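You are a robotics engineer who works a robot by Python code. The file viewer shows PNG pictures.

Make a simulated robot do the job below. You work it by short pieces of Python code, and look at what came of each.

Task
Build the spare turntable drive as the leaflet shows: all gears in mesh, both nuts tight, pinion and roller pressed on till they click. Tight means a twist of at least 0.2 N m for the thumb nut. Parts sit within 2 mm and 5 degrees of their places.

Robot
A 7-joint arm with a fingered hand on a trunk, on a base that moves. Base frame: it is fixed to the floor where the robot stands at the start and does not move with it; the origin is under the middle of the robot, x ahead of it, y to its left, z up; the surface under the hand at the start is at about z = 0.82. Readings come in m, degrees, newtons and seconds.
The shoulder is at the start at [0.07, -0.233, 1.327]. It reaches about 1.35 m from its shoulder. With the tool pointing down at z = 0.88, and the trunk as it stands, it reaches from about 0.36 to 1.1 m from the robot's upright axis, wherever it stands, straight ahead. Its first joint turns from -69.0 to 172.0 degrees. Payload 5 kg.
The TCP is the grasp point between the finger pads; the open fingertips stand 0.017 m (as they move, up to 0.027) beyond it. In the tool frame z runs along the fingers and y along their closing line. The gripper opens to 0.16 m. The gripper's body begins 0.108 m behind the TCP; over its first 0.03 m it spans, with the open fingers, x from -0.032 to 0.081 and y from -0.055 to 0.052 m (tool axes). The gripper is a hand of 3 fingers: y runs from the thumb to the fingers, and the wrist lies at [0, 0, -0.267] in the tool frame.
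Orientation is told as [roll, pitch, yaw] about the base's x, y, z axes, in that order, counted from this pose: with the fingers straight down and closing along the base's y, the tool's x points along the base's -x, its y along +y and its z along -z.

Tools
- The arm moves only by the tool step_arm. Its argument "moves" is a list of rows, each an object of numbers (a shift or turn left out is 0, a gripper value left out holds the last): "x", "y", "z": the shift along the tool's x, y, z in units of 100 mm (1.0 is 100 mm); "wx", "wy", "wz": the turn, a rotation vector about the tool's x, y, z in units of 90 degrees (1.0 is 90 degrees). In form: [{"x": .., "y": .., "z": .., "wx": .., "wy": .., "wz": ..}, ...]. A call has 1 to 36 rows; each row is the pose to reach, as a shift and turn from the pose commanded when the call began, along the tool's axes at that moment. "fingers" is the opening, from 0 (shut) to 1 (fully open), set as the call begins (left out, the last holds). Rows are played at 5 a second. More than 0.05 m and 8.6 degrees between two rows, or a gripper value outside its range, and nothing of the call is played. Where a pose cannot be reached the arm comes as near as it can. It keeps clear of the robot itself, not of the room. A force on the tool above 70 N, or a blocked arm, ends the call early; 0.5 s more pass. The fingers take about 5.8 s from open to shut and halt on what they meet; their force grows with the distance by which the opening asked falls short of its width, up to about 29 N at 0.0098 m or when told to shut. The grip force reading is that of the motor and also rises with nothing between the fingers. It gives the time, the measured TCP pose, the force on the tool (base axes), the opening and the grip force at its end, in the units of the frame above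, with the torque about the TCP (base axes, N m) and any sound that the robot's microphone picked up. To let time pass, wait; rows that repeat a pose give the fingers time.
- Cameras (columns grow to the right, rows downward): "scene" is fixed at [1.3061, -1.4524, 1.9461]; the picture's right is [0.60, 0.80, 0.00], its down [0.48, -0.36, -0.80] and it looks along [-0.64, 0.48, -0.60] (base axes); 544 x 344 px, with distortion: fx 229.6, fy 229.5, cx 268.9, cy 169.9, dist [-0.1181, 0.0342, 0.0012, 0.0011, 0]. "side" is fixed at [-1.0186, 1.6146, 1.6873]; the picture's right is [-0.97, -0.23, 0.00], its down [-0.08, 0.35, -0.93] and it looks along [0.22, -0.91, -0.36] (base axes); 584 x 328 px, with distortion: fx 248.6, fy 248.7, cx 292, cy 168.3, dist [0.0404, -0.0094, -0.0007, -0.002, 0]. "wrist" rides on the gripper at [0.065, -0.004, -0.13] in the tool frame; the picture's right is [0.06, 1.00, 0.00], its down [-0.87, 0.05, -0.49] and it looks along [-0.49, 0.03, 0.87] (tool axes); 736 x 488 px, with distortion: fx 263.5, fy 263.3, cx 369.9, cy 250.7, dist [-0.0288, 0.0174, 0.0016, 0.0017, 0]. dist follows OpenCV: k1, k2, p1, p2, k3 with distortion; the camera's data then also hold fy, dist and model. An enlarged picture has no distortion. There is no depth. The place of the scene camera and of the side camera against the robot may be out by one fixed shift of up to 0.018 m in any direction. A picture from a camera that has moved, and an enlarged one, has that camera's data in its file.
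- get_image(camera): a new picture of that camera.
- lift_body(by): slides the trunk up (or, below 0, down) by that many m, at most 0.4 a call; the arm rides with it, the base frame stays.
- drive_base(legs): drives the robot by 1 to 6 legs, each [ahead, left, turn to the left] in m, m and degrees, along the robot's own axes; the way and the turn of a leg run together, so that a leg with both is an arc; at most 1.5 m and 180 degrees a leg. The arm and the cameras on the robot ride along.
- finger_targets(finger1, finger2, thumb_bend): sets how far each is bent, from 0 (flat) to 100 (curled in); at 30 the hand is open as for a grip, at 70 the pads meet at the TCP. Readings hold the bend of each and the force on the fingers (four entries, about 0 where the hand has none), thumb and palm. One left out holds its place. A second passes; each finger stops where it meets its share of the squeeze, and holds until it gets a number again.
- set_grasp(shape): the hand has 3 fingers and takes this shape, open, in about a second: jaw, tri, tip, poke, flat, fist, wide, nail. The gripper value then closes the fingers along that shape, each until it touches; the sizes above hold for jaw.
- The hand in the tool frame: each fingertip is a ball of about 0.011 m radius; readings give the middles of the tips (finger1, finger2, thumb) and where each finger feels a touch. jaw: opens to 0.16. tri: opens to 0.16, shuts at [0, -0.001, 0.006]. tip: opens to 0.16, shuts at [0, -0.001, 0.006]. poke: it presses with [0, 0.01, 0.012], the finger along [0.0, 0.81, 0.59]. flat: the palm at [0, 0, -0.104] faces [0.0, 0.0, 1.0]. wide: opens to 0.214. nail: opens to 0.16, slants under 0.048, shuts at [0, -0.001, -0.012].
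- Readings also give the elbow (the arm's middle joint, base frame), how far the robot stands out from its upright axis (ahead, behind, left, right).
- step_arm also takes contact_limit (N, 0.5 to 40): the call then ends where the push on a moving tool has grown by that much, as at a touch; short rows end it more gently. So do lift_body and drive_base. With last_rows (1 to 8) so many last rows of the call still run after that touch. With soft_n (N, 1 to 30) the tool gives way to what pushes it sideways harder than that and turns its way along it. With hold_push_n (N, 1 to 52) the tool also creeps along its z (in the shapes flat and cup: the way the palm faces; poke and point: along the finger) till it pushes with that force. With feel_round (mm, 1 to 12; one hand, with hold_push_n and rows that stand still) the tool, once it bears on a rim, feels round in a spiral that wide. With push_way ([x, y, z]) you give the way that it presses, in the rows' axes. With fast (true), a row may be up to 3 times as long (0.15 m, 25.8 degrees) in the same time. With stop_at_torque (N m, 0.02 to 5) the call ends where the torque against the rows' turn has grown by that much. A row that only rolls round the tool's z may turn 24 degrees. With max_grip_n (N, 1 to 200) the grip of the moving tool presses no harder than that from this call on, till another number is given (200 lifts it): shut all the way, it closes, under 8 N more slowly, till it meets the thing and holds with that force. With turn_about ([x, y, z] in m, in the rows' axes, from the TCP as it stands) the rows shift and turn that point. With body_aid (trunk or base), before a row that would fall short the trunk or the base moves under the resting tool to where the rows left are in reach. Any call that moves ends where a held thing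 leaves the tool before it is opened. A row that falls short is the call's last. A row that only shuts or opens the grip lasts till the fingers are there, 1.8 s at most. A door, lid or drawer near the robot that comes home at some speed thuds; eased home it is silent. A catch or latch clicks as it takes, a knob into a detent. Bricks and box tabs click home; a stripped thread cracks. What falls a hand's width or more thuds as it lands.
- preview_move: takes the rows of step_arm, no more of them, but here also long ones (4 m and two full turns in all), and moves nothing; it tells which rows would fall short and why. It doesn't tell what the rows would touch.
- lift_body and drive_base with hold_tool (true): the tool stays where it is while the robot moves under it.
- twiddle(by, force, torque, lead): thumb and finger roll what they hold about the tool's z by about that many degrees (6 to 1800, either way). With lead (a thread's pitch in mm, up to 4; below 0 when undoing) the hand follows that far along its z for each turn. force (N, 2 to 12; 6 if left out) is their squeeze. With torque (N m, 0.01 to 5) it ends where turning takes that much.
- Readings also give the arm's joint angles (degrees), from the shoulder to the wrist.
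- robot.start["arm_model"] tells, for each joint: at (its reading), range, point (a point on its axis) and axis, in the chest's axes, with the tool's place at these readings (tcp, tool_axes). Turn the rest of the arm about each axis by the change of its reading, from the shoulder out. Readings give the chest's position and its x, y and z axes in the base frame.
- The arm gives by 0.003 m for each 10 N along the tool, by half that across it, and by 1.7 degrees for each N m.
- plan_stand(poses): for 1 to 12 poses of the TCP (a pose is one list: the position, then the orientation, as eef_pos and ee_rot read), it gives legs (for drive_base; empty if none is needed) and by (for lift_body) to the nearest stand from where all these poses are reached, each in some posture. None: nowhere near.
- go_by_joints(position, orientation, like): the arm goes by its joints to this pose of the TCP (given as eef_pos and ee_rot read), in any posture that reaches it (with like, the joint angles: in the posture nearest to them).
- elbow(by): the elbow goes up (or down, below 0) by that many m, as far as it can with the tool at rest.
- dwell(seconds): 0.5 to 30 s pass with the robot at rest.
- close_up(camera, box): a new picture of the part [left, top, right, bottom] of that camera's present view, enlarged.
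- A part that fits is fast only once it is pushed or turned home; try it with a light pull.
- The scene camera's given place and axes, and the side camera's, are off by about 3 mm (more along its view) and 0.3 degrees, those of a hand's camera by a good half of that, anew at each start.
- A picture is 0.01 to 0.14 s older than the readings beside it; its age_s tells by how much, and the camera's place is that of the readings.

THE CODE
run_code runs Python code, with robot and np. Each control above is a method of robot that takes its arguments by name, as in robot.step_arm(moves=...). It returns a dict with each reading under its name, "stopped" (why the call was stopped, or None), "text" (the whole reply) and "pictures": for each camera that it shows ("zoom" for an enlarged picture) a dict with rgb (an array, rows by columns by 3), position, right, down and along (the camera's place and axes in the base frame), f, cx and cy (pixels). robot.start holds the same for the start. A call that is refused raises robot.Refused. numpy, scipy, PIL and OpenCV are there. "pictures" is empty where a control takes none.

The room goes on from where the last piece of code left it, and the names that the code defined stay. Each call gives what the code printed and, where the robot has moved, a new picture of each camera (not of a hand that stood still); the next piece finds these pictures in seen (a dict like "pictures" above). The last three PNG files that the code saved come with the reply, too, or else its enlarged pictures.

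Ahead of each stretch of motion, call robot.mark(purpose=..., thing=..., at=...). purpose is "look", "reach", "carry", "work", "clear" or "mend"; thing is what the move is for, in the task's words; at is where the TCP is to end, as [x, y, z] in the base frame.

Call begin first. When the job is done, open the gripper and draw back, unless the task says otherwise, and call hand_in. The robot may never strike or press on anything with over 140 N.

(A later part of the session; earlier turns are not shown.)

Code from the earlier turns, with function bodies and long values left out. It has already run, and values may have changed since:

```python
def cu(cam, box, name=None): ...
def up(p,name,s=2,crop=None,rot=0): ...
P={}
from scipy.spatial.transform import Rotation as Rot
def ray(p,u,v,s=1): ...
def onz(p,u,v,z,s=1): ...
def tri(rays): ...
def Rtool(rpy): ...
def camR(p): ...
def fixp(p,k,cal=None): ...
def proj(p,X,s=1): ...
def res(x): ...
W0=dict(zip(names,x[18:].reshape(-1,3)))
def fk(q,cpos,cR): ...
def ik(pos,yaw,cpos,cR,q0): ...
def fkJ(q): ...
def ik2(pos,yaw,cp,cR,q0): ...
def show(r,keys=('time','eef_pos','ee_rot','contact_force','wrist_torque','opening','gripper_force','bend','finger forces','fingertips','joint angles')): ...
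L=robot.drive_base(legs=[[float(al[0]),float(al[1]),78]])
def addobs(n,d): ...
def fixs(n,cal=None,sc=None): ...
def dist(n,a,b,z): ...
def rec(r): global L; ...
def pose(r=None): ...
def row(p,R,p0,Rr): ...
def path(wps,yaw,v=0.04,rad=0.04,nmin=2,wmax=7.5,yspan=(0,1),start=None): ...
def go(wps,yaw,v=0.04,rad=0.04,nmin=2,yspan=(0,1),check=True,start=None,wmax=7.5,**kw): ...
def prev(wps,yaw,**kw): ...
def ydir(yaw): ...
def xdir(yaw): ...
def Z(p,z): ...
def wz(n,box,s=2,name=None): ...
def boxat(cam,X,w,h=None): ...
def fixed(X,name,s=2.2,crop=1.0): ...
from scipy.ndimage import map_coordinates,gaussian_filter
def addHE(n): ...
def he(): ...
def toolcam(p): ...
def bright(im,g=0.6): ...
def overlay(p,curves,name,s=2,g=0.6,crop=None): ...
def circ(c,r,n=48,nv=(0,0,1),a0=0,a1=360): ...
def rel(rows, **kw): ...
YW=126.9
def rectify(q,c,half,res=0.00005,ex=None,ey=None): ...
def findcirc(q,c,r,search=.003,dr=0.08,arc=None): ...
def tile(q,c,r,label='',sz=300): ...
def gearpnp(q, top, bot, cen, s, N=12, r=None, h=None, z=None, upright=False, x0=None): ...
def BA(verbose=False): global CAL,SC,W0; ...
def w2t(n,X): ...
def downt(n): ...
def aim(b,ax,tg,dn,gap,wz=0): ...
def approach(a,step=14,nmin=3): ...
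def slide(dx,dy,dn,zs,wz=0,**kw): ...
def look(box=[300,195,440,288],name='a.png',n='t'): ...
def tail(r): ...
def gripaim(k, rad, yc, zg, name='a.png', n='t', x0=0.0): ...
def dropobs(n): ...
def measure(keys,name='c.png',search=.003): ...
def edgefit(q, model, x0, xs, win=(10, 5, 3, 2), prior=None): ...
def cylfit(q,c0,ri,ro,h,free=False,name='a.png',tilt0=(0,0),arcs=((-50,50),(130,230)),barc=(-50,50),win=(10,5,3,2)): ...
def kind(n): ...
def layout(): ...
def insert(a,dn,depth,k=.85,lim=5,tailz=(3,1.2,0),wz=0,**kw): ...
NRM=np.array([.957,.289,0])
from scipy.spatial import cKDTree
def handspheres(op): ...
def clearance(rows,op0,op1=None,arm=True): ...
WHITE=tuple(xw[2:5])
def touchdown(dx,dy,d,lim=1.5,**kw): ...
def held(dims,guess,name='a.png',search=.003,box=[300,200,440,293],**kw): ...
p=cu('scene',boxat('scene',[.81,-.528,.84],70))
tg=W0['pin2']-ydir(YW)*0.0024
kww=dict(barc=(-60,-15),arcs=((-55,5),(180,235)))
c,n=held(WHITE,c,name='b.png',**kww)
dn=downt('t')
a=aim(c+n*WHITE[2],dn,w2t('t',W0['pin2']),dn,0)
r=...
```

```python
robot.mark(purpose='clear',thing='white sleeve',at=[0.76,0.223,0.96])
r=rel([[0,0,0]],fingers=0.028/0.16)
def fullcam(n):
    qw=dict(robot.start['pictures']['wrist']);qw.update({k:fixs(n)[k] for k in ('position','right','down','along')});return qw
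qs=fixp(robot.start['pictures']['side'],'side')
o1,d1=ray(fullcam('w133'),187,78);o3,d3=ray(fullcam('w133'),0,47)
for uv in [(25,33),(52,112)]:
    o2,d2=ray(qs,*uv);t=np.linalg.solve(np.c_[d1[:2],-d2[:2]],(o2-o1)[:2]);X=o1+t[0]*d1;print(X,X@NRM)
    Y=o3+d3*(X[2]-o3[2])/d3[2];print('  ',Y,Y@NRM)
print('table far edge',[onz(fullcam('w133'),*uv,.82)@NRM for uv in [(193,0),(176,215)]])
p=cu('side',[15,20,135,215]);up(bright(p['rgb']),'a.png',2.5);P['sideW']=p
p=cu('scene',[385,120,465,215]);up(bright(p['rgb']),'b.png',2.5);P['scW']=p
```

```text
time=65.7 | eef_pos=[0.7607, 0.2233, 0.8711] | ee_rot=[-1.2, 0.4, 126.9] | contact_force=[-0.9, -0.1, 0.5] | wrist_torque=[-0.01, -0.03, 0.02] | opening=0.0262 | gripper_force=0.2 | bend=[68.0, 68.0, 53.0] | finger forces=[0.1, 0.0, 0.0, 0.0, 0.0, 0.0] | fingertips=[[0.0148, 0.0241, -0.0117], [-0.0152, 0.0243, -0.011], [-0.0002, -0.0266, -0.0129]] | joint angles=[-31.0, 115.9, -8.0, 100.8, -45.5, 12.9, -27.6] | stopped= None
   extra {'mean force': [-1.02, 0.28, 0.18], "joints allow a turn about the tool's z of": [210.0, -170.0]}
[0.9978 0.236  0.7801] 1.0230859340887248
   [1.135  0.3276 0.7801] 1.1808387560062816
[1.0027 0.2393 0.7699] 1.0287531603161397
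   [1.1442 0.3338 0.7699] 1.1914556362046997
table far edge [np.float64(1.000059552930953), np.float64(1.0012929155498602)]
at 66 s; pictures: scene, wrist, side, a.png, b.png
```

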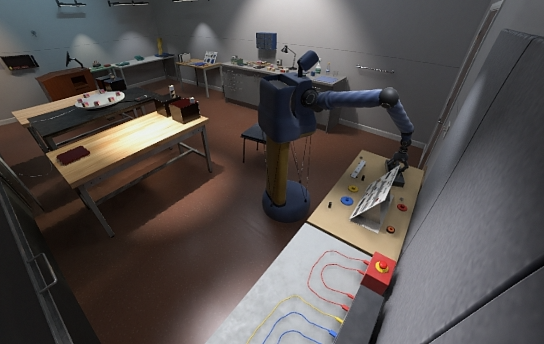

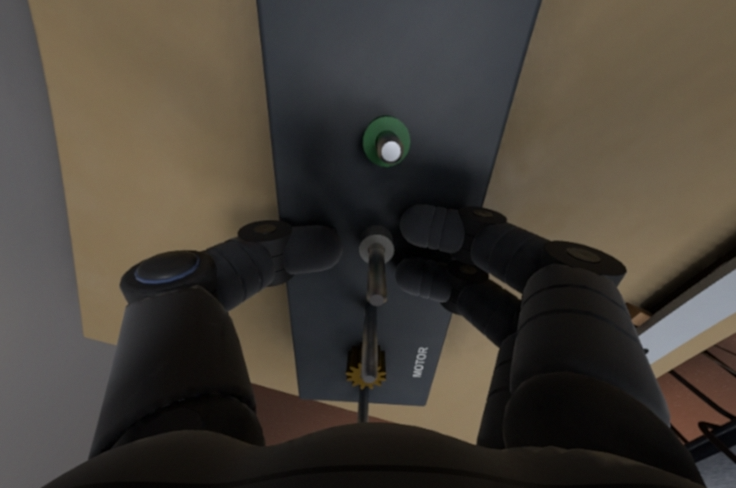

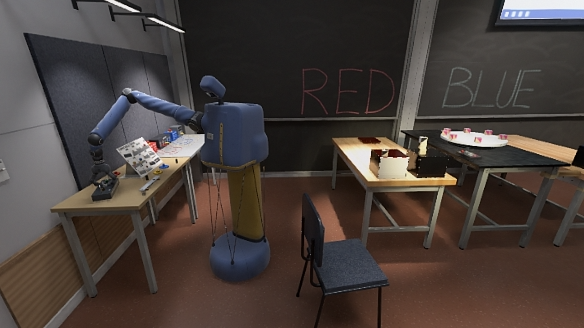

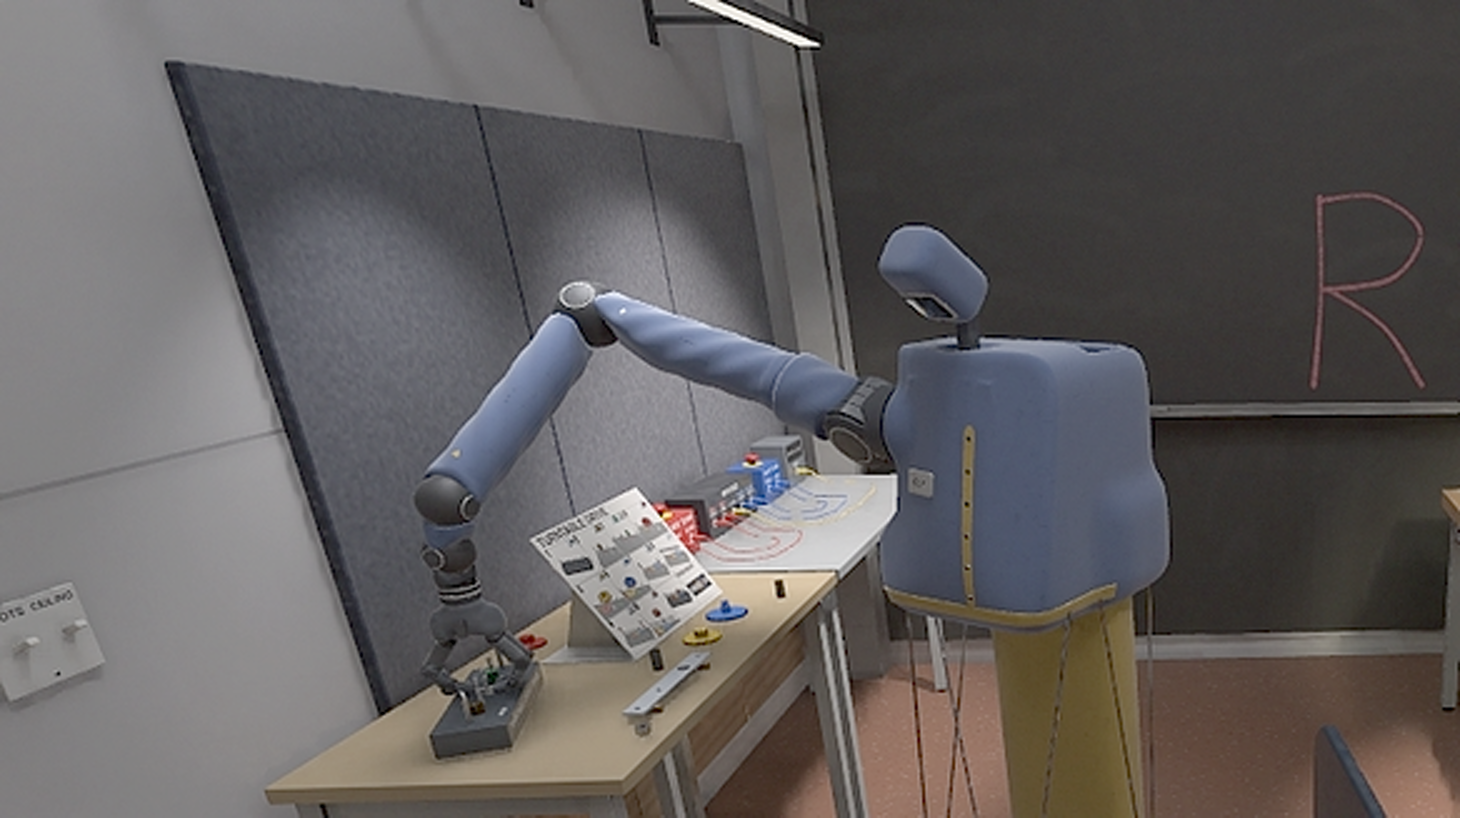

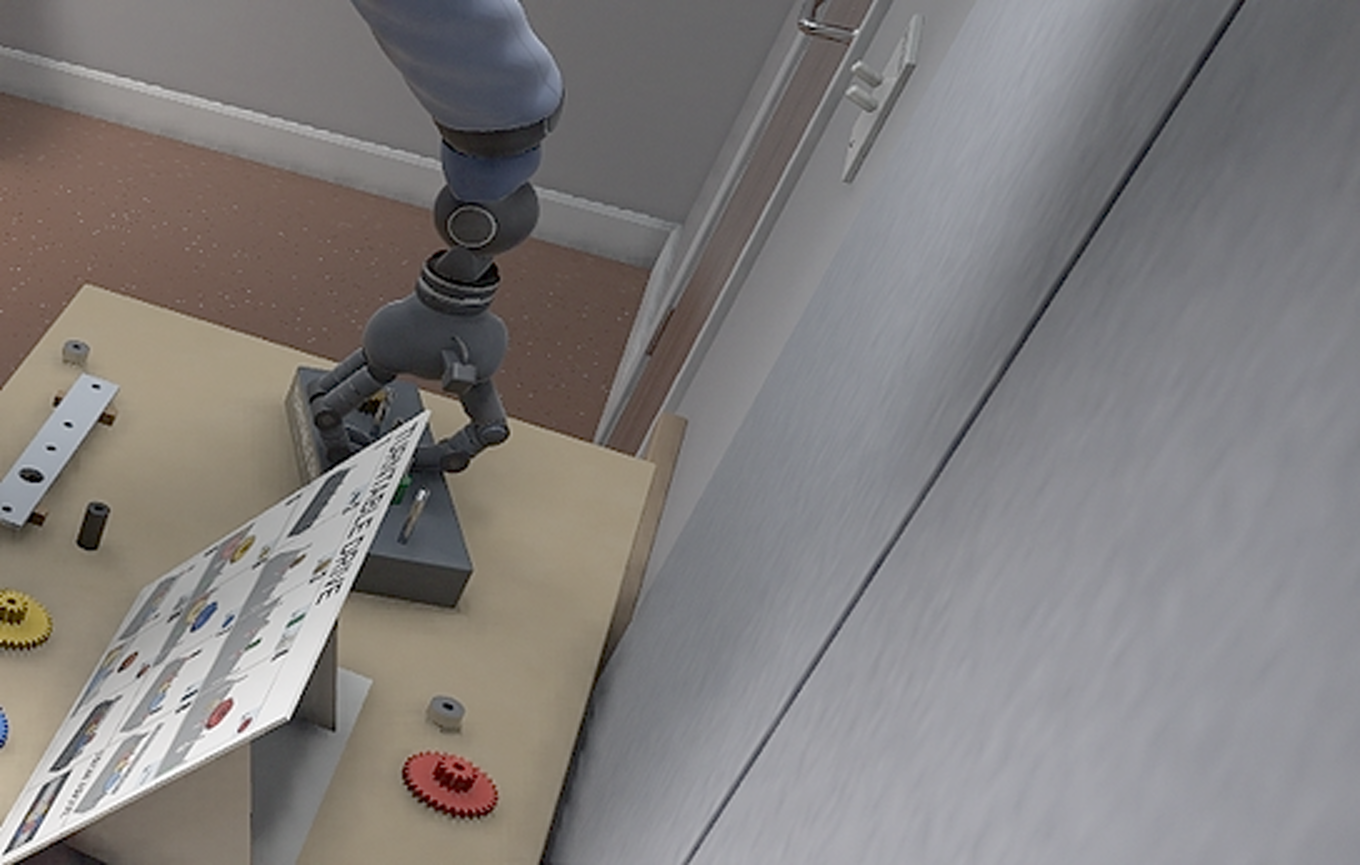

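```python
qs=fixp(P['sideW'],'side');qc=fixp(P['scW'],'scene')
def vert(a,b):
    o1,d1=a;o2,d2=b;t=np.linalg.solve(np.c_[d1[:2],-d2[:2]],(o2-o1)[:2]);return o1+t[0]*d1
for a_,b_ in [((183,66),(961,10)),((390,700),(700,505)),((479,108),(1238,5)),((570,505),(695,855))]:
    X=vert(ray(qs,*a_,2.5),ray(qc,*b_,2.5));print(X,X@NRM)
EDG=np.array([.289,-.957,0]);qA=fixs('sideA')
for uv in [(474,703),(492,465)]:
    o,d=ray(qA,*uv,2.5);X=o+d*(.343-o@EDG)/(d@EDG);print('support',X,X@NRM)
for k in ('red','nutR'): print(k,W0[k],W0[k]@NRM,W0[k]@EDG)
W0['roller']=onz(fixs('scB'),602,596,.836,2.5);print(W0['roller'],W0['roller']@NRM,W0['roller']@EDG)
q=toolcam(robot.start['pictures']['wrist'])
for nm,uv,x_ in [('thD',(264,229),.015),('thM',(169,268),.016),('f1D',(482,213),.026),('f1M',(588,255),.027)]:
    o,d=ray(q,*uv);print(nm,(o+d*(x_-o[0])/d[0])*1000)
```

```text
[0.9839 0.2309 1.8916] 1.0083275406195473
[0.9938 0.2241 0.834 ] 1.0158104596599526
[ 1.1876 -0.4458  1.8911] 1.0077389781534403
[ 1.1886 -0.4341  1.0274] 1.0120319383382108
support [ 0.9045 -0.0853  0.8244] 0.8409504577189654
support [ 0.8685 -0.0961  0.9512] 0.8033667467661344
red [ 0.992  -0.0731  0.8467] 0.9281733813311517 0.35665758649506496
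nutR [ 0.9487 -0.      0.8362] 0.9079175274679826 0.27422814238925
[ 1.0457 -0.3205  0.836 ] 0.9080787040765493 0.6089390562272704
thD [ 15.     -47.2717 -26.2587]
thM [ 16.     -65.7132 -60.5182]
f1D [ 26.      48.6719 -19.9236]
f1M [ 27.      70.147  -56.3905]
at 66 s; pictures: none, as the robot has not moved
```

```python
TL,TR,BR,BL=[W0[k] for k in ('leafTL','leafTR','leafBR','leafBL')]
LEAF=np.array([BL+(BR-BL)*a+(TL-BL)*b for a in np.linspace(0,1,43) for b in np.linspace(0,1,31)])
for e_ in (.343,.596):
    LEAF=np.vstack([LEAF,[EDG*e_+NRM*(.843-.3*z-d)+[0,0,.82+z] for z in np.arange(0,.21,.01) for d in (0,.02)]])
LT=cKDTree(LEAF)
def handspheres(op):
    y=op/2+.011; S_=[]; nail=L['shape']=='nail' and op<.06
    for x,sg,r_ in ((.015,1,.014),(-.015,1,.014),(0,-1,.018)):
        J=np.array([[x,sg*y,.006],[x,sg*(y*.75+.026),-.014],[x,sg*(y*.4+.051),-.055],[x,sg*.035,-.11]])
        if nail: J=np.array([[x,sg*y,-.012],[x,sg*(y+.025),-.021],[x,sg*(y*.4+.059),-.058],[x,sg*.035,-.11]])
        for i in range(3): S_+=[(*p,r_) for p in np.linspace(J[i],J[i+1],4)]
    S_+=[(0,.022,-.13,.036),(0,-.022,-.13,.036),(-.032,-.015,-.12,.018),(.066,-.004,-.135,.02),(.045,0,-.15,.015),(0,0,-.18,.035),(0,0,-.22,.038),(0,0,-.267,.042)]
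    return np.array(S_)
def clearance(rows,op0,op1=None):
    p0,Rr=pose();op1=op0 if op1 is None else op1;out=[];q=np.array(L['joint angles']);cp=np.array(L['chest position']);cR=np.array(L['chest axes']).T;oa=[];ow=[];zz=[]
    for i,m in enumerate(rows):
        p=p0+Rr@np.array([m['x'],m['y'],m['z']])/10;R=Rr@Rot.from_rotvec(np.array([m['wx'],m['wy'],m['wz']])*np.pi/2).as_matrix()
        op=op0+np.clip(op1-op0,-.005*i,.005*i);H=handspheres(op);Hw=H[:,:3]@R.T+p;out.append((LT.query(Hw)[0]-H[:,3]).min());ow.append((1.008-Hw@NRM-H[:,3]).min())
        zz.append(min((np.linalg.norm(Hw-W0[k],axis=1)-H[:,3]).min() for k in ('studA','studB','pin1','pin2','pin3')))
        for it in range(4):
            pp,RR,J,pts=fkJ(q);q=q+np.degrees(np.linalg.pinv(J)@np.r_[cR.T@(p-cp)-pp,Rot.from_matrix(cR.T@R@RR.T).as_rotvec()])
        pts=pts@cR.T+cp;oa.append(LT.query(np.vstack([np.linspace(pts[3],pts[4],20),np.linspace(pts[4],pts[5],5)]))[0].min()-.05)
    f=lambda a:(np.array(a)*1000).astype(int).tolist()
    print('leaf',f(out),'\nwall',f(ow),'\npins',f(zz),'\narm',int(min(oa)*1000),'q end',q.round())
p0,_=pose();yw=47;g=W0['red']-ydir(yw)*.002
rows=path([Z(p0,.965),[.905,.135,.965],Z(g,.92),Z(g,.872)],yw,rad=[.025,.08,.04],v=.04,yspan=(.17,.75));clearance(rows,.028,.036);print(robot.preview_move(moves=rows)['text'])
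```

```text
leaf [178, 176, 174, 172, 157, 136, 117, 100, 85, 70, 57, 46, 41, 38, 37, 40, 45, 52, 62, 57, 55] 
wall [133, 133, 132, 132, 117, 97, 77, 59, 44, 33, 27, 24, 26, 29, 34, 32, 29, 26, 25, 25, 25] 
pins [23, 16, 16, 32, 42, 44, 45, 38, 34, 38, 44, 53, 67, 86, 107, 127, 147, 166, 174, 174, 174] 
arm 82 q end [  9. 107. -56.  75. -48.  27.  16.]
every row is in reach
fingertips at the last pose, as now bent (base frame): [[0.965, -0.069, 0.884], [0.985, -0.046, 0.883], [1.012, -0.092, 0.886]]
at 66 s; pictures: scene, wrist, side
```

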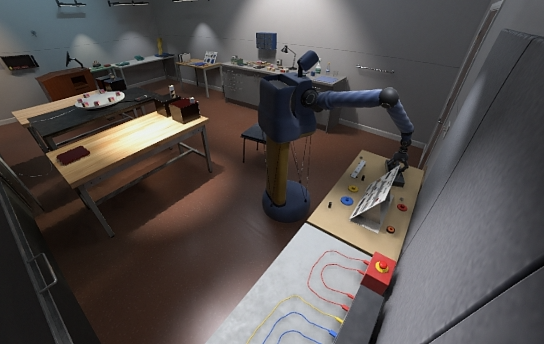

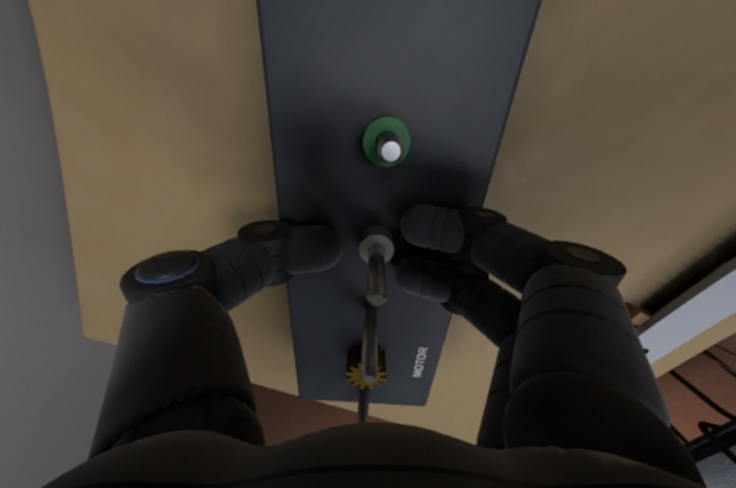

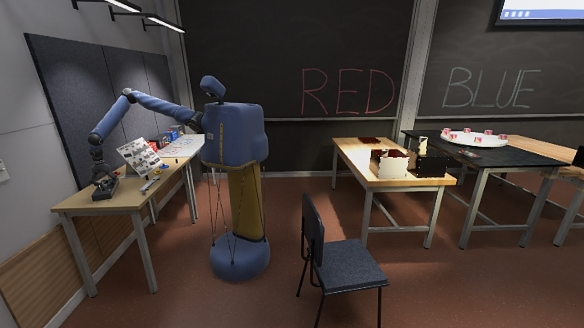

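```python
rows=path([Z(p0,.965),[.899,.135,.965],Z(g,.92),Z(g,.872)],yw,rad=[.025,.08,.04],v=.035,yspan=(.17,.75))
robot.mark(purpose='reach',thing='red gear',at=Z(g,.833).tolist())
r=rec(robot.step_arm(moves=rows,fingers=.036/.16));show(r)
M=measure(['red']);BA();addHE(M['red'][0])
sh=gripaim('red',.0043,.002,0,name='a.png')
fixed(Z(W0['red'],.95),'b.png')
```

```text
time=70.4 | eef_pos=[0.9941, -0.074, 0.8722] | ee_rot=[0.0, -0.2, 47.1] | contact_force=[-0.7, 0.6, -0.3] | wrist_torque=[-0.01, 0.02, -0.03] | opening=0.0347 | gripper_force=0.1 | bend=[66.0, 66.0, 51.0] | finger forces=[0.0, 0.1, 0.1, 0.0, 0.1, 0.1] | fingertips=[[0.0151, 0.0286, -0.0121], [-0.0148, 0.0276, -0.0116], [0.0001, -0.0302, -0.0123]] | joint angles=[10.1, 107.9, -56.7, 77.1, -47.4, 26.2, 16.9] | stopped= None
   extra {"joints allow a turn about the tool's z of": [170.0, -250.0]}
w150 red off [ 0.04 -0.22  0.  ] r 4.15
wrist [-0.2 -0.6 -0.5 -0.7  2.3 -0.3] sd [0.5 1.  1.5 1.2 1.3 1.1] worst [('studB', 'scA', 1.9), ('studB', 'sideB', 1.4), ('leafBR', 'sideA', 1.2)] last [ 0.   0.1  0.  -0.   0.   0. ]
red in tool [ 0.3382  2.4365 25.8012] r 4.132993262272488 down [ 0.0027 -0.0006  1.    ] shift [ 0.3382  0.4365 25.8012]
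at 70 s; pictures: scene, wrist, side, c.png, a.png, b.png
```

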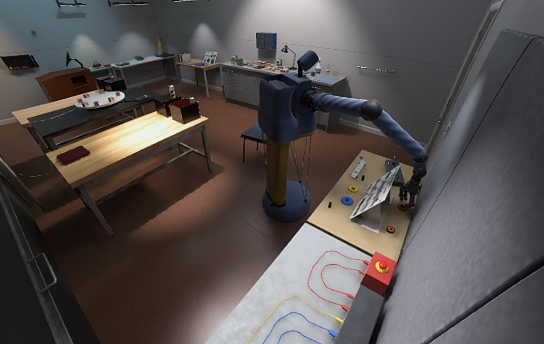

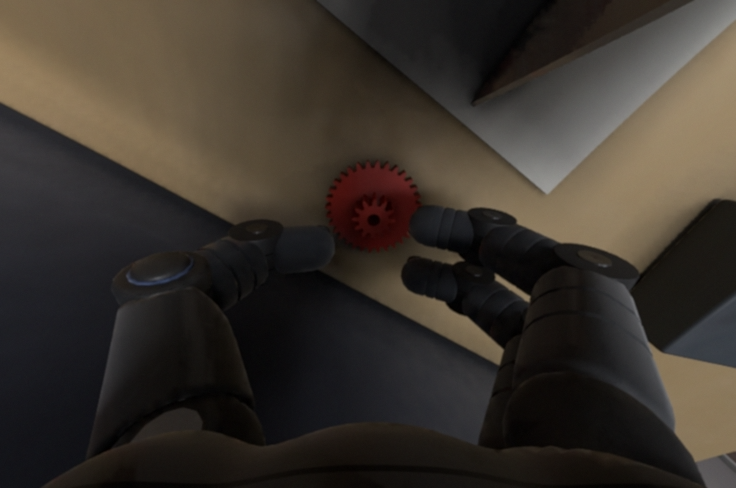

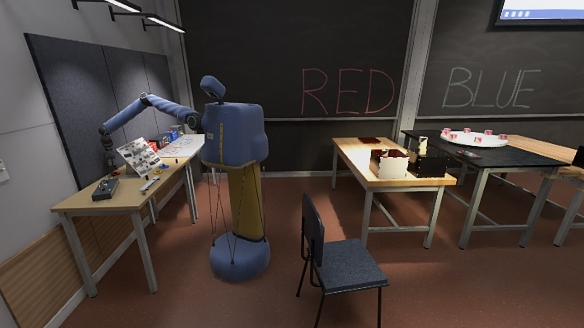

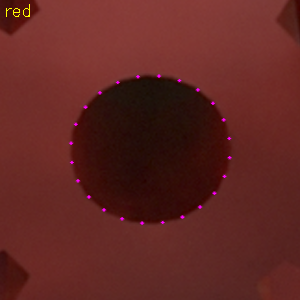

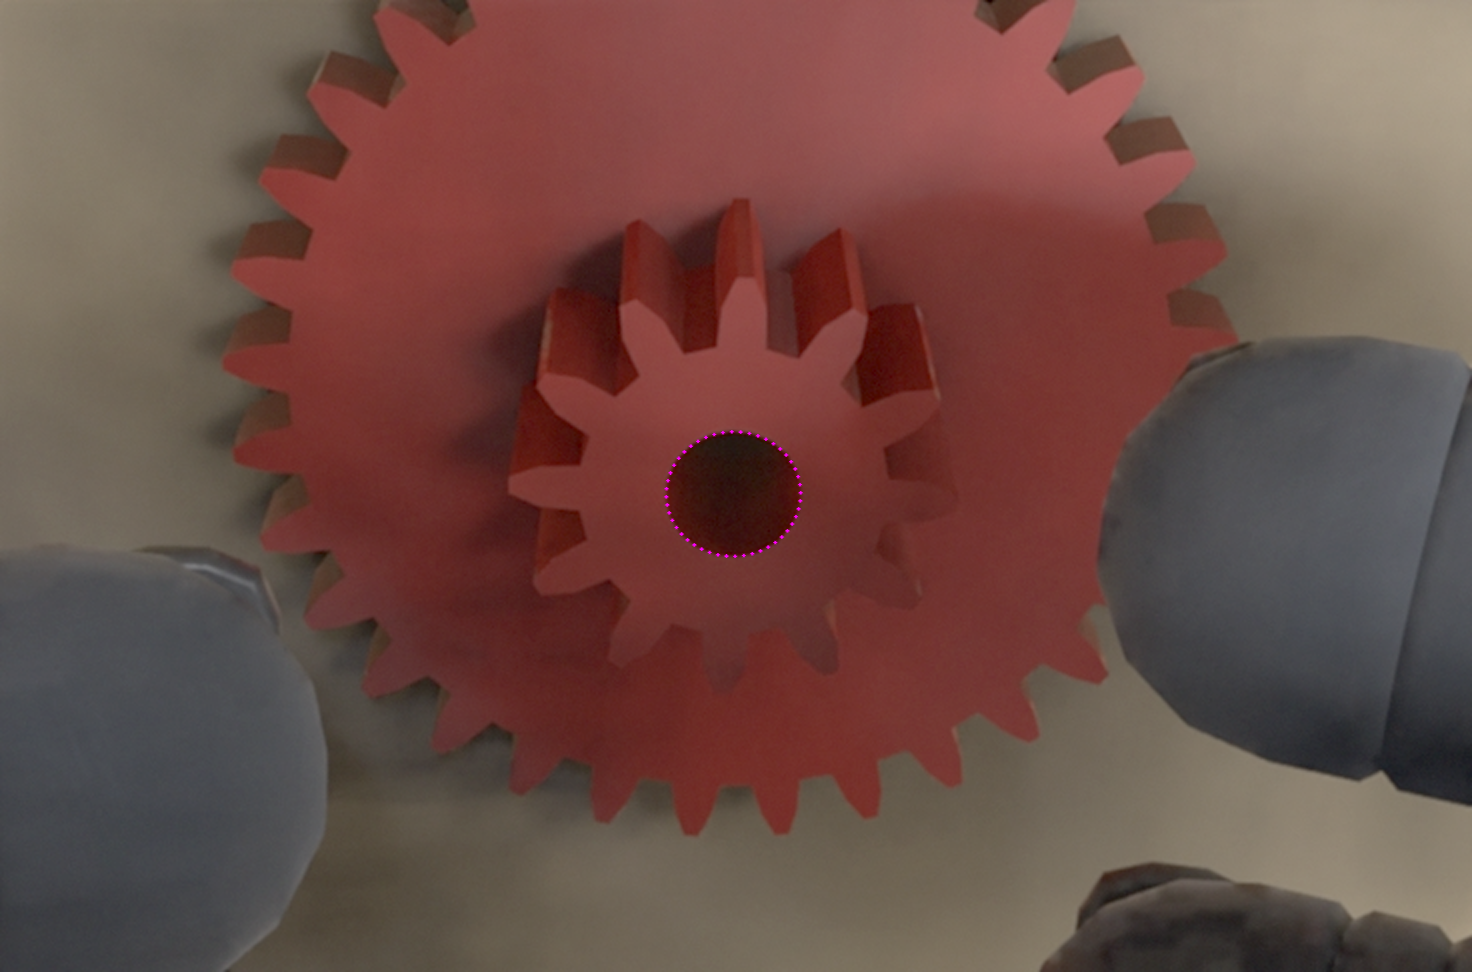

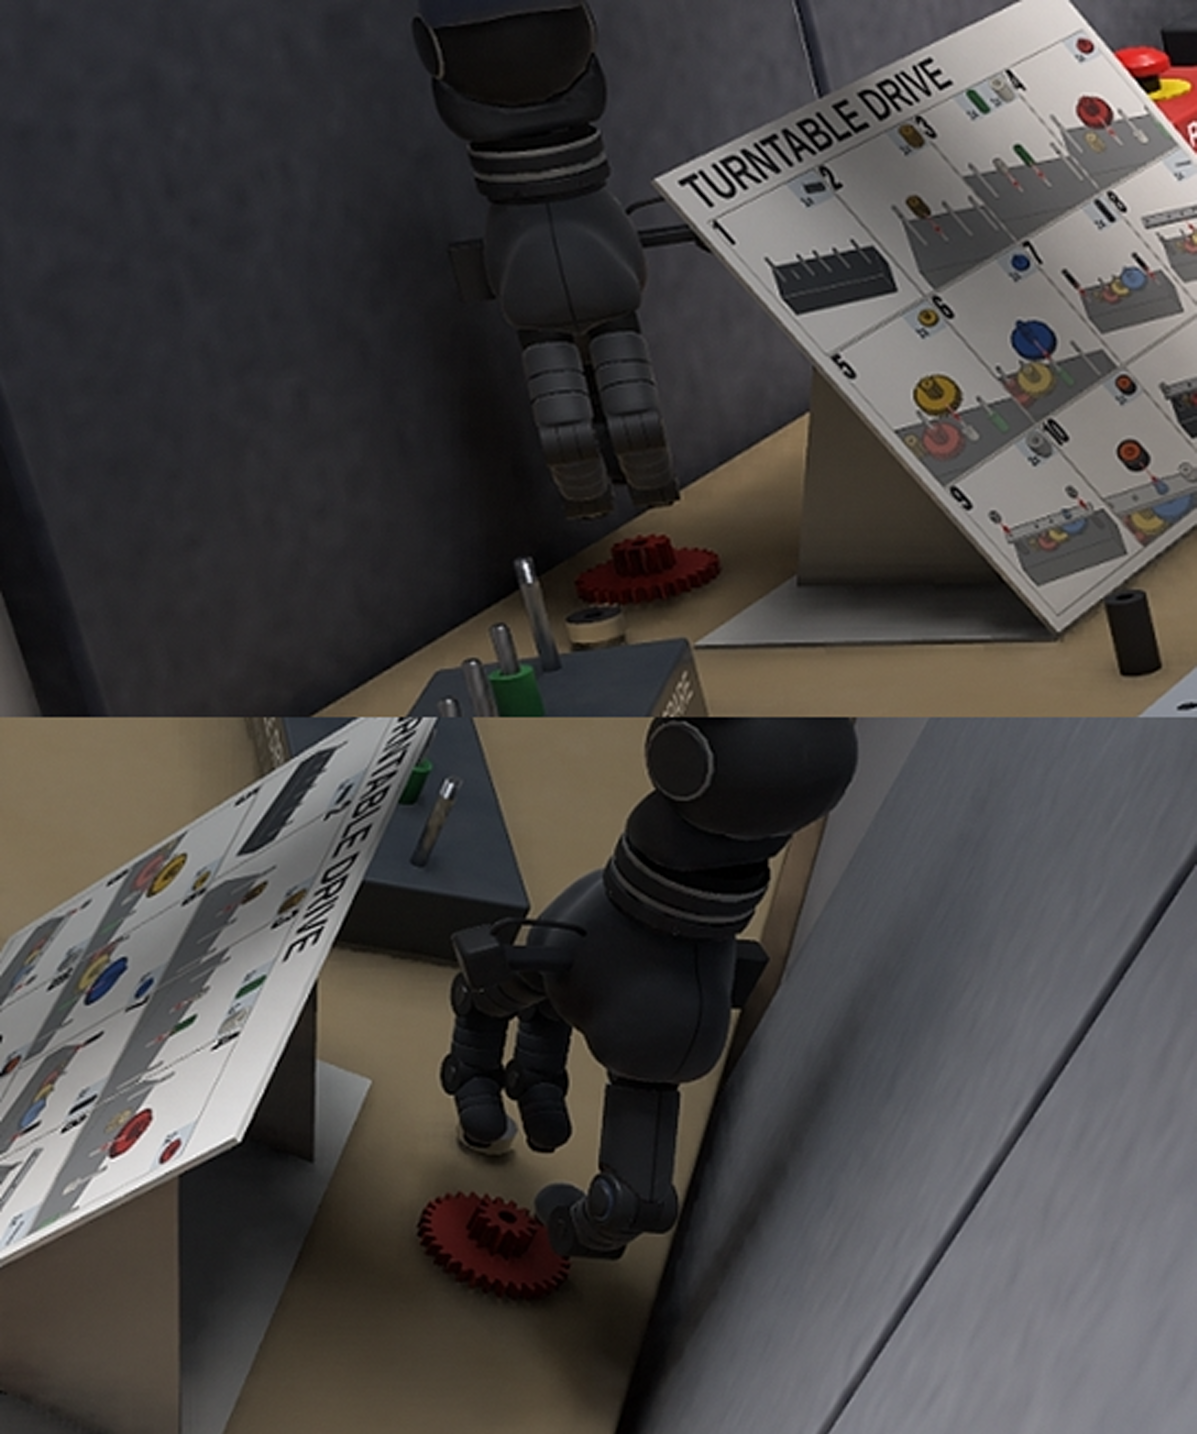

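```python
def outline(N,sh,e=0.):
    rr,rm,rt,w0,w1,w2=sh; pts=[]
    for sg in (1,-1):
        for t in (.35,.75): t=t+e; pts.append([rr+(rm-rr)*t,sg*(w0+(w1-w0)*t)])
        for t in (.3,.7): t=t+e; pts.append([rm+(rt-rm)*t,sg*(w1+(w2-w1)*t)])
    pts.append([rt,e*w2]);a=np.pi/N*(1+e*.3);pts.append([rr*np.cos(a),rr*np.sin(a)]);pts=np.array(pts);z=(pts[:,0]+1j*pts[:,1])[None]*np.exp(2j*np.pi*np.arange(N)/N)[:,None]
    return z.ravel()
def place(z,c,R,ph,dz): z=z*np.exp(1j*ph); return c+np.c_[z.real,z.imag,np.full(len(z),dz)]@R.T
def visible(q,X,extra=0.):
    # not hidden by the distal finger links (tool frame)
    ft=np.array(L['fingertips']);ok=np.ones(len(X),bool);o=q['position'];D=X-o;D/=np.linalg.norm(D,axis=1)[:,None];nail=ft[0,2]<-.005
    for t,sg,r_ in zip(ft,(1,1,-1),(.012,.012,.0135)):
        for s in np.linspace(0,1.3,7):
            c=t+s*np.array([0,sg*(.025 if nail else .018),-.01 if nail else -.02]);ok&=np.linalg.norm(np.cross(c-o,D),axis=1)>r_+extra+.003*s
    uv=proj(q,X);return ok&(uv>4).all(1)&(uv[:,0]<731)&(uv[:,1]<481)
def gscore(q,A,B,G=[None,None,None]):
    if G[0] is not q['rgb']:
        g=np.log(q['rgb'].astype(float)+12);G[:]=q['rgb'],gaussian_filter(g,(2,2,0),order=(0,1,0)),gaussian_filter(g,(2,2,0),order=(1,0,0))
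    a=proj(q,A);t=proj(q,B)-a;t/=np.linalg.norm(t,axis=1)[:,None];X=np.clip(a[:,0].round().astype(int),0,q['rgb'].shape[1]-1);Y=np.clip(a[:,1].round().astype(int),0,q['rgb'].shape[0]-1)
    return np.sqrt(np.linalg.norm(-G[1][Y,X]*t[:,1:]+G[2][Y,X]*t[:,:1],axis=1)).mean()
def gearfit(q,G,c0,free=False,tilt0=(0,0),ph=None,name='a.png',win=(8,5,3,2,2)):
    N=G['N'];ring=lambda e:np.exp(1j*(np.linspace(0,2*np.pi,48,endpoint=False)+e))
    def full(x,e):
        c=x[:3].copy();R=Rot.from_rotvec([x[3],x[4],0]).as_matrix();hb,ri,sb,ss=G['hb'],G['ri'],G['big'],G['small']
        if free: c[2]=c0[2];R=Rot.from_rotvec([*tilt0,0]).as_matrix();hb,ri,sb=x[7],x[8],x[9:15];ss=x[15:21] if ss is not None else None
        out=[place(outline(N,sb,e),c,R,x[5],hb),place(ri*ring(e),c,R,0,0)]
        if ss is not None: out.append(place(outline(12,ss,e),c,R,x[6],0))
        return out
    x0=np.r_[c0,tilt0,0,0]
    if free: x0=np.r_[x0,G['hb'],G['ri'],G['big'],G['small'] if G['small'] is not None else []]
    for j,k,n_ in ((5,0,N),(6,2,12)):
        if k==2 and G['small'] is None: continue
        best=[]
        for a in np.linspace(-np.pi/n_,np.pi/n_,30):
            x0[j]=a;A=full(x0,0)[k];B=full(x0,.02)[k];m=visible(q,A);best.append((gscore(q,A[m],B[m]),a))
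        x0[j]=max(best)[1]
    m=visible(q,np.vstack(full(x0,0)));model=lambda x:(np.vstack(full(x,0))[m],np.vstack(full(x,.02))[m]);xs=np.r_[[.001]*3,[.03]*4,[.001]*(len(x0)-7)]
    x,qual=edgefit(q,model,x0,xs,win,prior=lambda x:(x-x0)/xs*.3)
    if name: overlay(q,[model(x)[0]],name)
    if free:
        G.update(hb=x[7],ri=x[8],big=x[9:15],small=x[15:21] if G['small'] is not None else None);print({k:np.round(np.array(v)*1000,2) for k,v in G.items() if k!='N' and v is not None})
    print('top',x[:3]*1000,'tilt',np.degrees(x[3:5]),'phase big/small',np.degrees(x[5:7]),'q',round(qual,2));return x[:3],Rot.from_rotvec([x[3],x[4],0]).as_matrix()[:,2],np.degrees(x[5:7])
def newgear(N,hb,small=True): return dict(N=N,hb=hb,ri=.00415,big=np.array([N-2.5,N,N+2,1.7,1.3,.45])/1000,small=np.array([9.5,12,13.8,1.5,1.3,.5])/1000 if small else None)
def tiltof(d): return (-d[1],d[0])
RED=newgear(32,.016)
wz('t',[298,155,448,255]);ct=np.array([.3382,2.4365,25.8])/1000
gearfit(toolcam(P['t']),RED,ct,free=True,tilt0=tiltof(downt('t')))
```

```text
{'hb': np.float64(15.88), 'ri': np.float64(4.14), 'big': array([29.32, 31.7 , 33.61,  1.78,  1.35,  0.51]), 'small': array([ 9.52, 11.92, 13.84,  1.47,  1.37,  0.51])}
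top [ 0.3749  2.4332 25.8   ] tilt [0.0338 0.1561] phase big/small [ 0.8775 -1.0056] q 0.95
at 70 s; pictures: a.png
```

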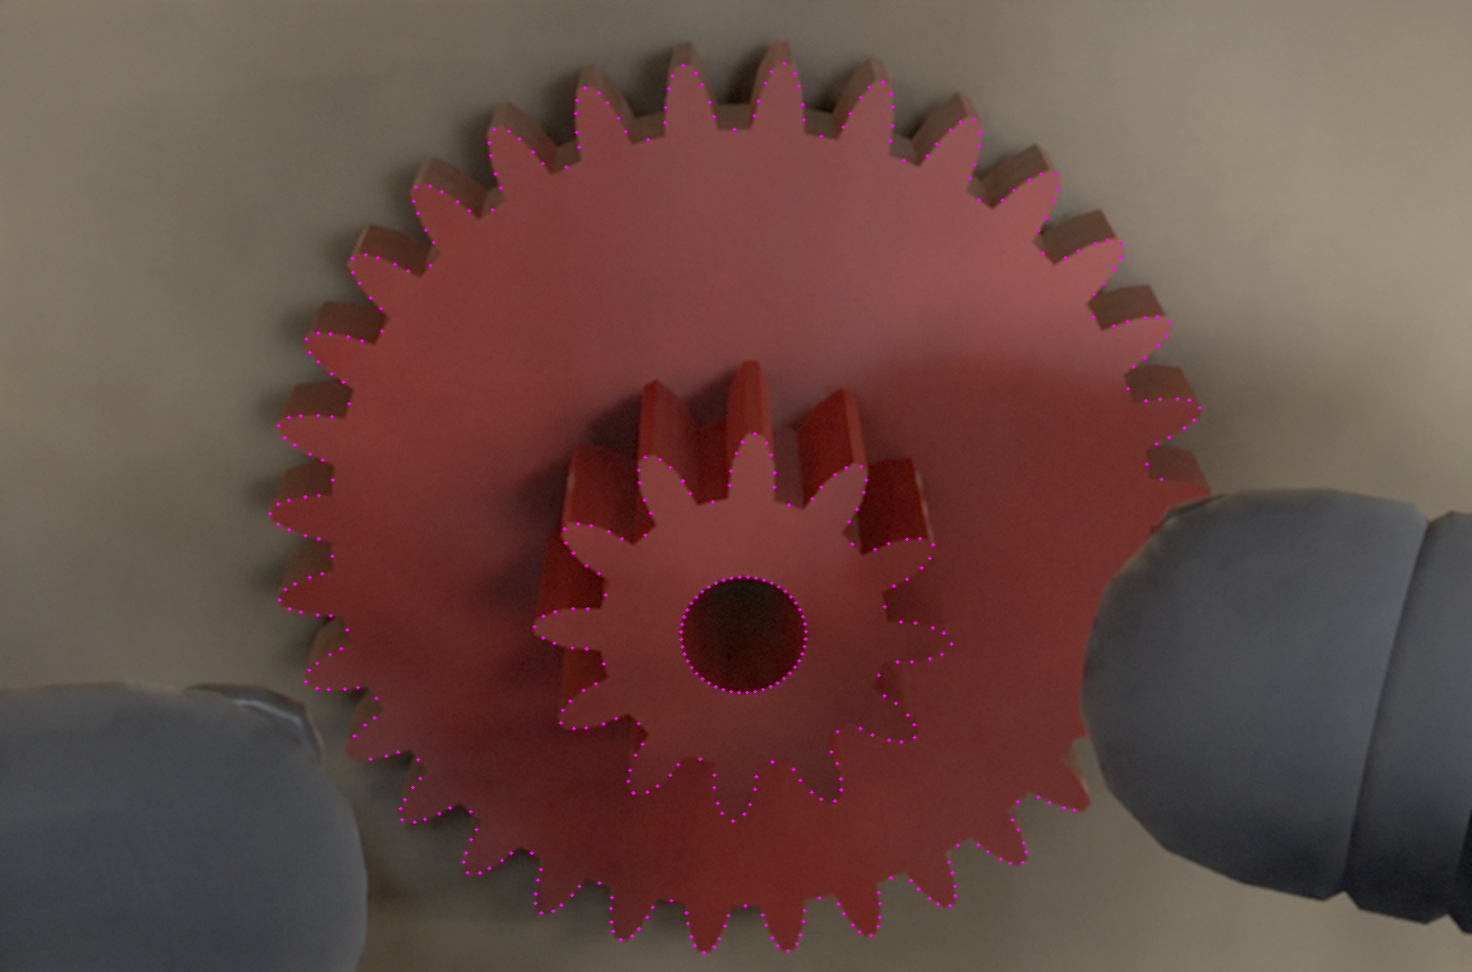

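```python
def down(dx,dy,d,wz=0,**kw):
    zs=list(np.linspace(0,d-3,int(np.ceil((d-3)/5))+1)[1:])+[d-1.2,d]
    return rel([[dx*min(1,z/(.5*d)),dy*min(1,z/(.5*d)),z,wz*min(1,z/(.6*d))] for z in zs],**kw)
r=down(.5,.2,41.5,contact_limit=1.5)
def heldgear(G,guess,box=[275,165,475,298],**kw):
    wz('t',box);q=toolcam(P['t']);c,_=findcirc(q,np.array(guess),G['ri'],.003);return gearfit(q,G,c,**kw)
c,n,ph=heldgear(RED,[0,.0022,-.0157],name=None)
if abs(c[0])<.002 and abs(c[1]-.0022)<.002:
    r=rel([[c[0]*1000,(c[1]-.0022)*1000,np.clip((c[2]+.016)*1000,0,1.5)]],fingers=0,max_grip_n=10)
    c,n,ph=heldgear(RED,[0,.0022,-.016])
```

```text
time=73.0 | eef_pos=[0.9936, -0.0743, 0.831] | ee_rot=[0.0, -0.2, 47.1] | contact_force=[0.7, 0.2, 0.1] | wrist_torque=[0.02, 0.0, 0.0] | opening=0.0347 | gripper_force=0.0 | bend=[66.0, 66.0, 51.0] | finger forces=[0.0, 0.0, 0.0, 0.0, 0.0, 0.0] | fingertips=[[0.0151, 0.0286, -0.0121], [-0.0148, 0.0276, -0.0116], [0.0001, -0.0302, -0.0123]] | joint angles=[9.5, 105.0, -57.4, 75.7, -45.7, 24.6, 17.0] | stopped= None
   extra {"joints allow a turn about the tool's z of": [160.0, -250.0]}
top [ -0.1986   1.6114 -15.598 ] tilt [-0.0299  0.2862] phase big/small [ 0.8573 -1.0274] q 0.96
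time=74.6 | eef_pos=[0.9941, -0.0754, 0.8319] | ee_rot=[0.0, -0.2, 47.1] | contact_force=[0.2, 0.1, -0.1] | wrist_torque=[0.02, 0.01, -0.02] | opening=0.0174 | gripper_force=9.4 | bend=[72.0, 72.0, 55.0] | finger forces=[3.4, 4.1, 0.0, 0.1, 6.7, 0.1] | fingertips=[[0.015, 0.0174, -0.0124], [-0.0151, 0.0171, -0.0119], [0.0004, -0.0219, -0.0139]] | joint angles=[9.5, 104.9, -57.3, 75.5, -45.8, 24.6, 16.9] | stopped= None
   extra {'touch': [[0.0082, 0.013, -0.0123], [-0.0089, 0.011, -0.0118], [0.0004, -0.0124, -0.0149]], "joints allow a turn about the tool's z of": [160.0, -250.0]}
top [  0.3583   1.9973 -16.6031] tilt [2.1166 0.1533] phase big/small [ 1.6783 -0.1529] q 0.94
at 75 s; pictures: scene, wrist, side, a.png
```

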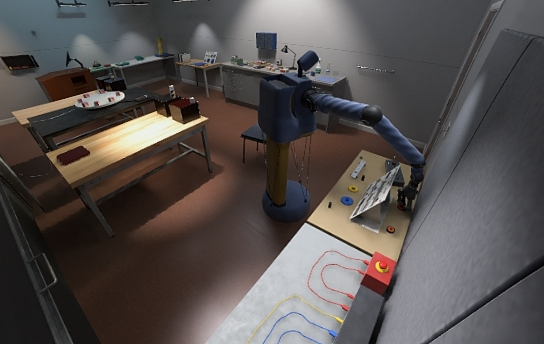

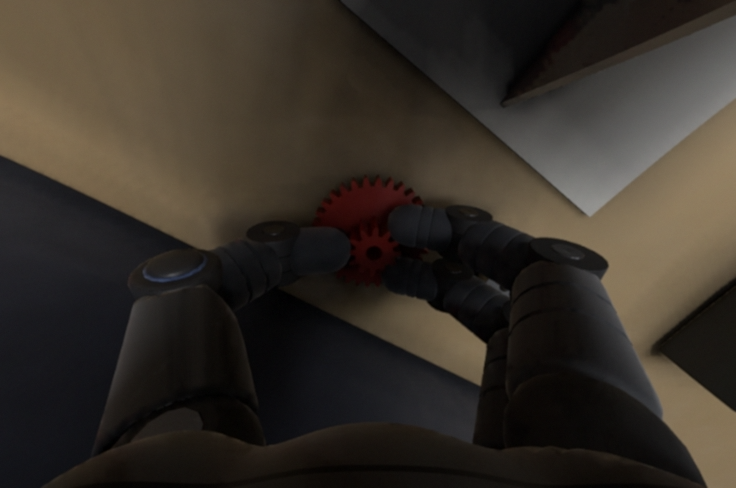

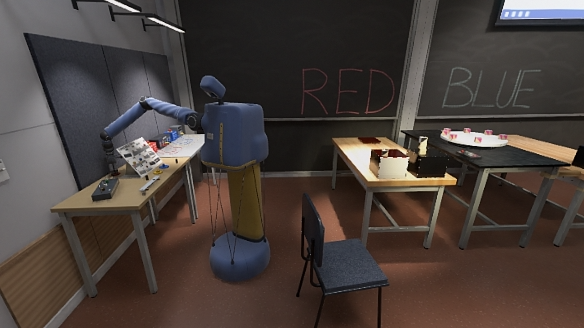

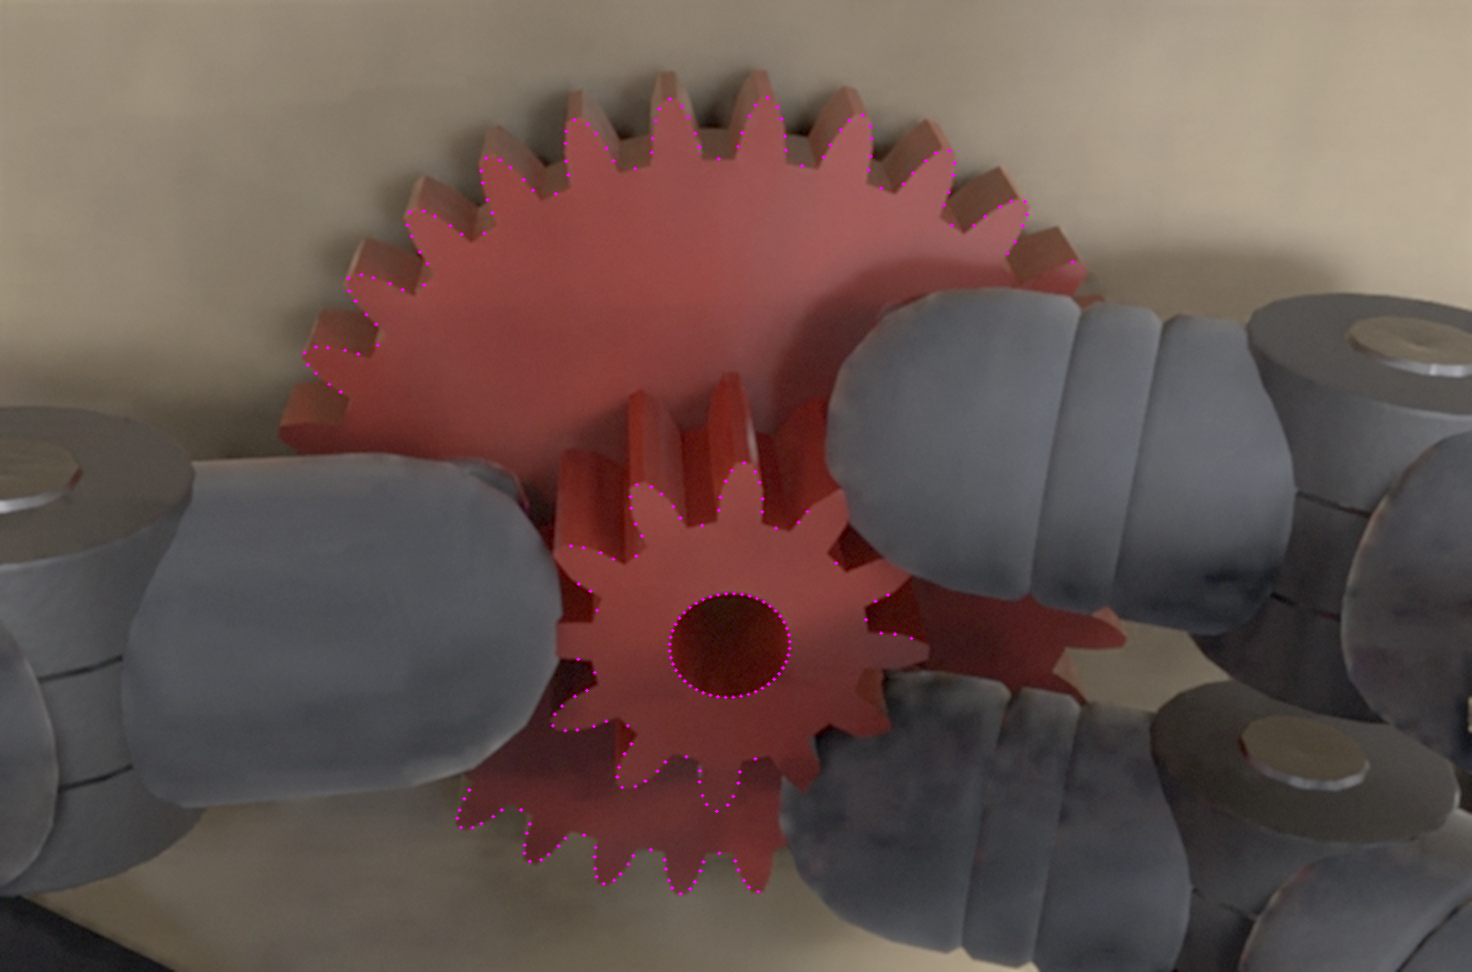

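```python
SM=RED['small'].copy()
def smallphase(n,c,name=None,sector=(0,360),N=12,shape=None):
    q=fixs(n);shape=SM if shape is None else shape;c=np.array(c)
    def f(x,e): return place(outline(N,shape,e),c+[x[0],x[1],0],np.eye(3),x[2],0)
    def msk(x):
        A=f(x,0);an=(np.degrees(np.arctan2(*(A-c)[:,[1,0]].T))-sector[0])%360;uv=proj(q,A);return (an<=sector[1]-sector[0])&(uv>4).all(1)&(uv[:,0]<731)&(uv[:,1]<481)
    best=max((gscore(q,f(x,0)[msk(x)],f(x,.02)[msk(x)]),x) for x in [(dx,dy,a) for dx in (-4e-4,0,4e-4) for dy in (-4e-4,0,4e-4) for a in np.linspace(0,2*np.pi/N,30)])
    x0=np.array(best[1]);m=msk(x0);x,ql=edgefit(q,lambda x:(f(x,0)[m],f(x,.02)[m]),x0,[.001,.001,.03],(4,3,2))
    if name: overlay(q,[f(x,0)[m]],name)
    print('phase',np.degrees(x[2])%(360/N),'centre off',x[:2]*1000,'q',round(ql,2));return np.degrees(x[2])%(360/N)
TH0=306.85
def meshturn(alpha,beta,N):
    # turn (deg, ccw from above) that the held gear needs
    p=360/N; return (((.5-(alpha-TH0)/30)*p-(beta-TH0-180))+p/2)%p-p/2
alP=smallphase('w144',Z(W0['motor'],W0['motor'][2]-.0005),'b.png')
yw=YW+meshturn(alP,180+YW-ph[0],32);print(yw)
tg=W0['pin1']-ydir(yw)*.001;p0,_=pose()
rows=path([Z(p0,.92),[.899,.135,.972],Z(tg,.972),Z(tg,.946)],yw,rad=[.04,.08,.02],v=.035,yspan=(.3,.85));clearance(rows,.02)
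```

```text
phase 27.86071844847578 centre off [-0.0408  0.0313] q 0.77
126.27424922434037
leaf [48, 52, 59, 57, 46, 41, 36, 36, 38, 42, 50, 62, 77, 94, 112, 131, 152, 175, 196, 214, 218, 218] 
wall [25, 25, 25, 26, 29, 32, 36, 34, 31, 29, 29, 33, 41, 51, 66, 82, 101, 119, 136, 149, 153, 153] 
pins [181, 179, 178, 176, 161, 141, 121, 102, 84, 67, 55, 50, 45, 43, 48, 53, 50, 49, 49, 45, 31, 24] 
arm 71 q end [-29. 120.  -3. 102. -51.  18. -24.]
at 75 s; pictures: b.png
```

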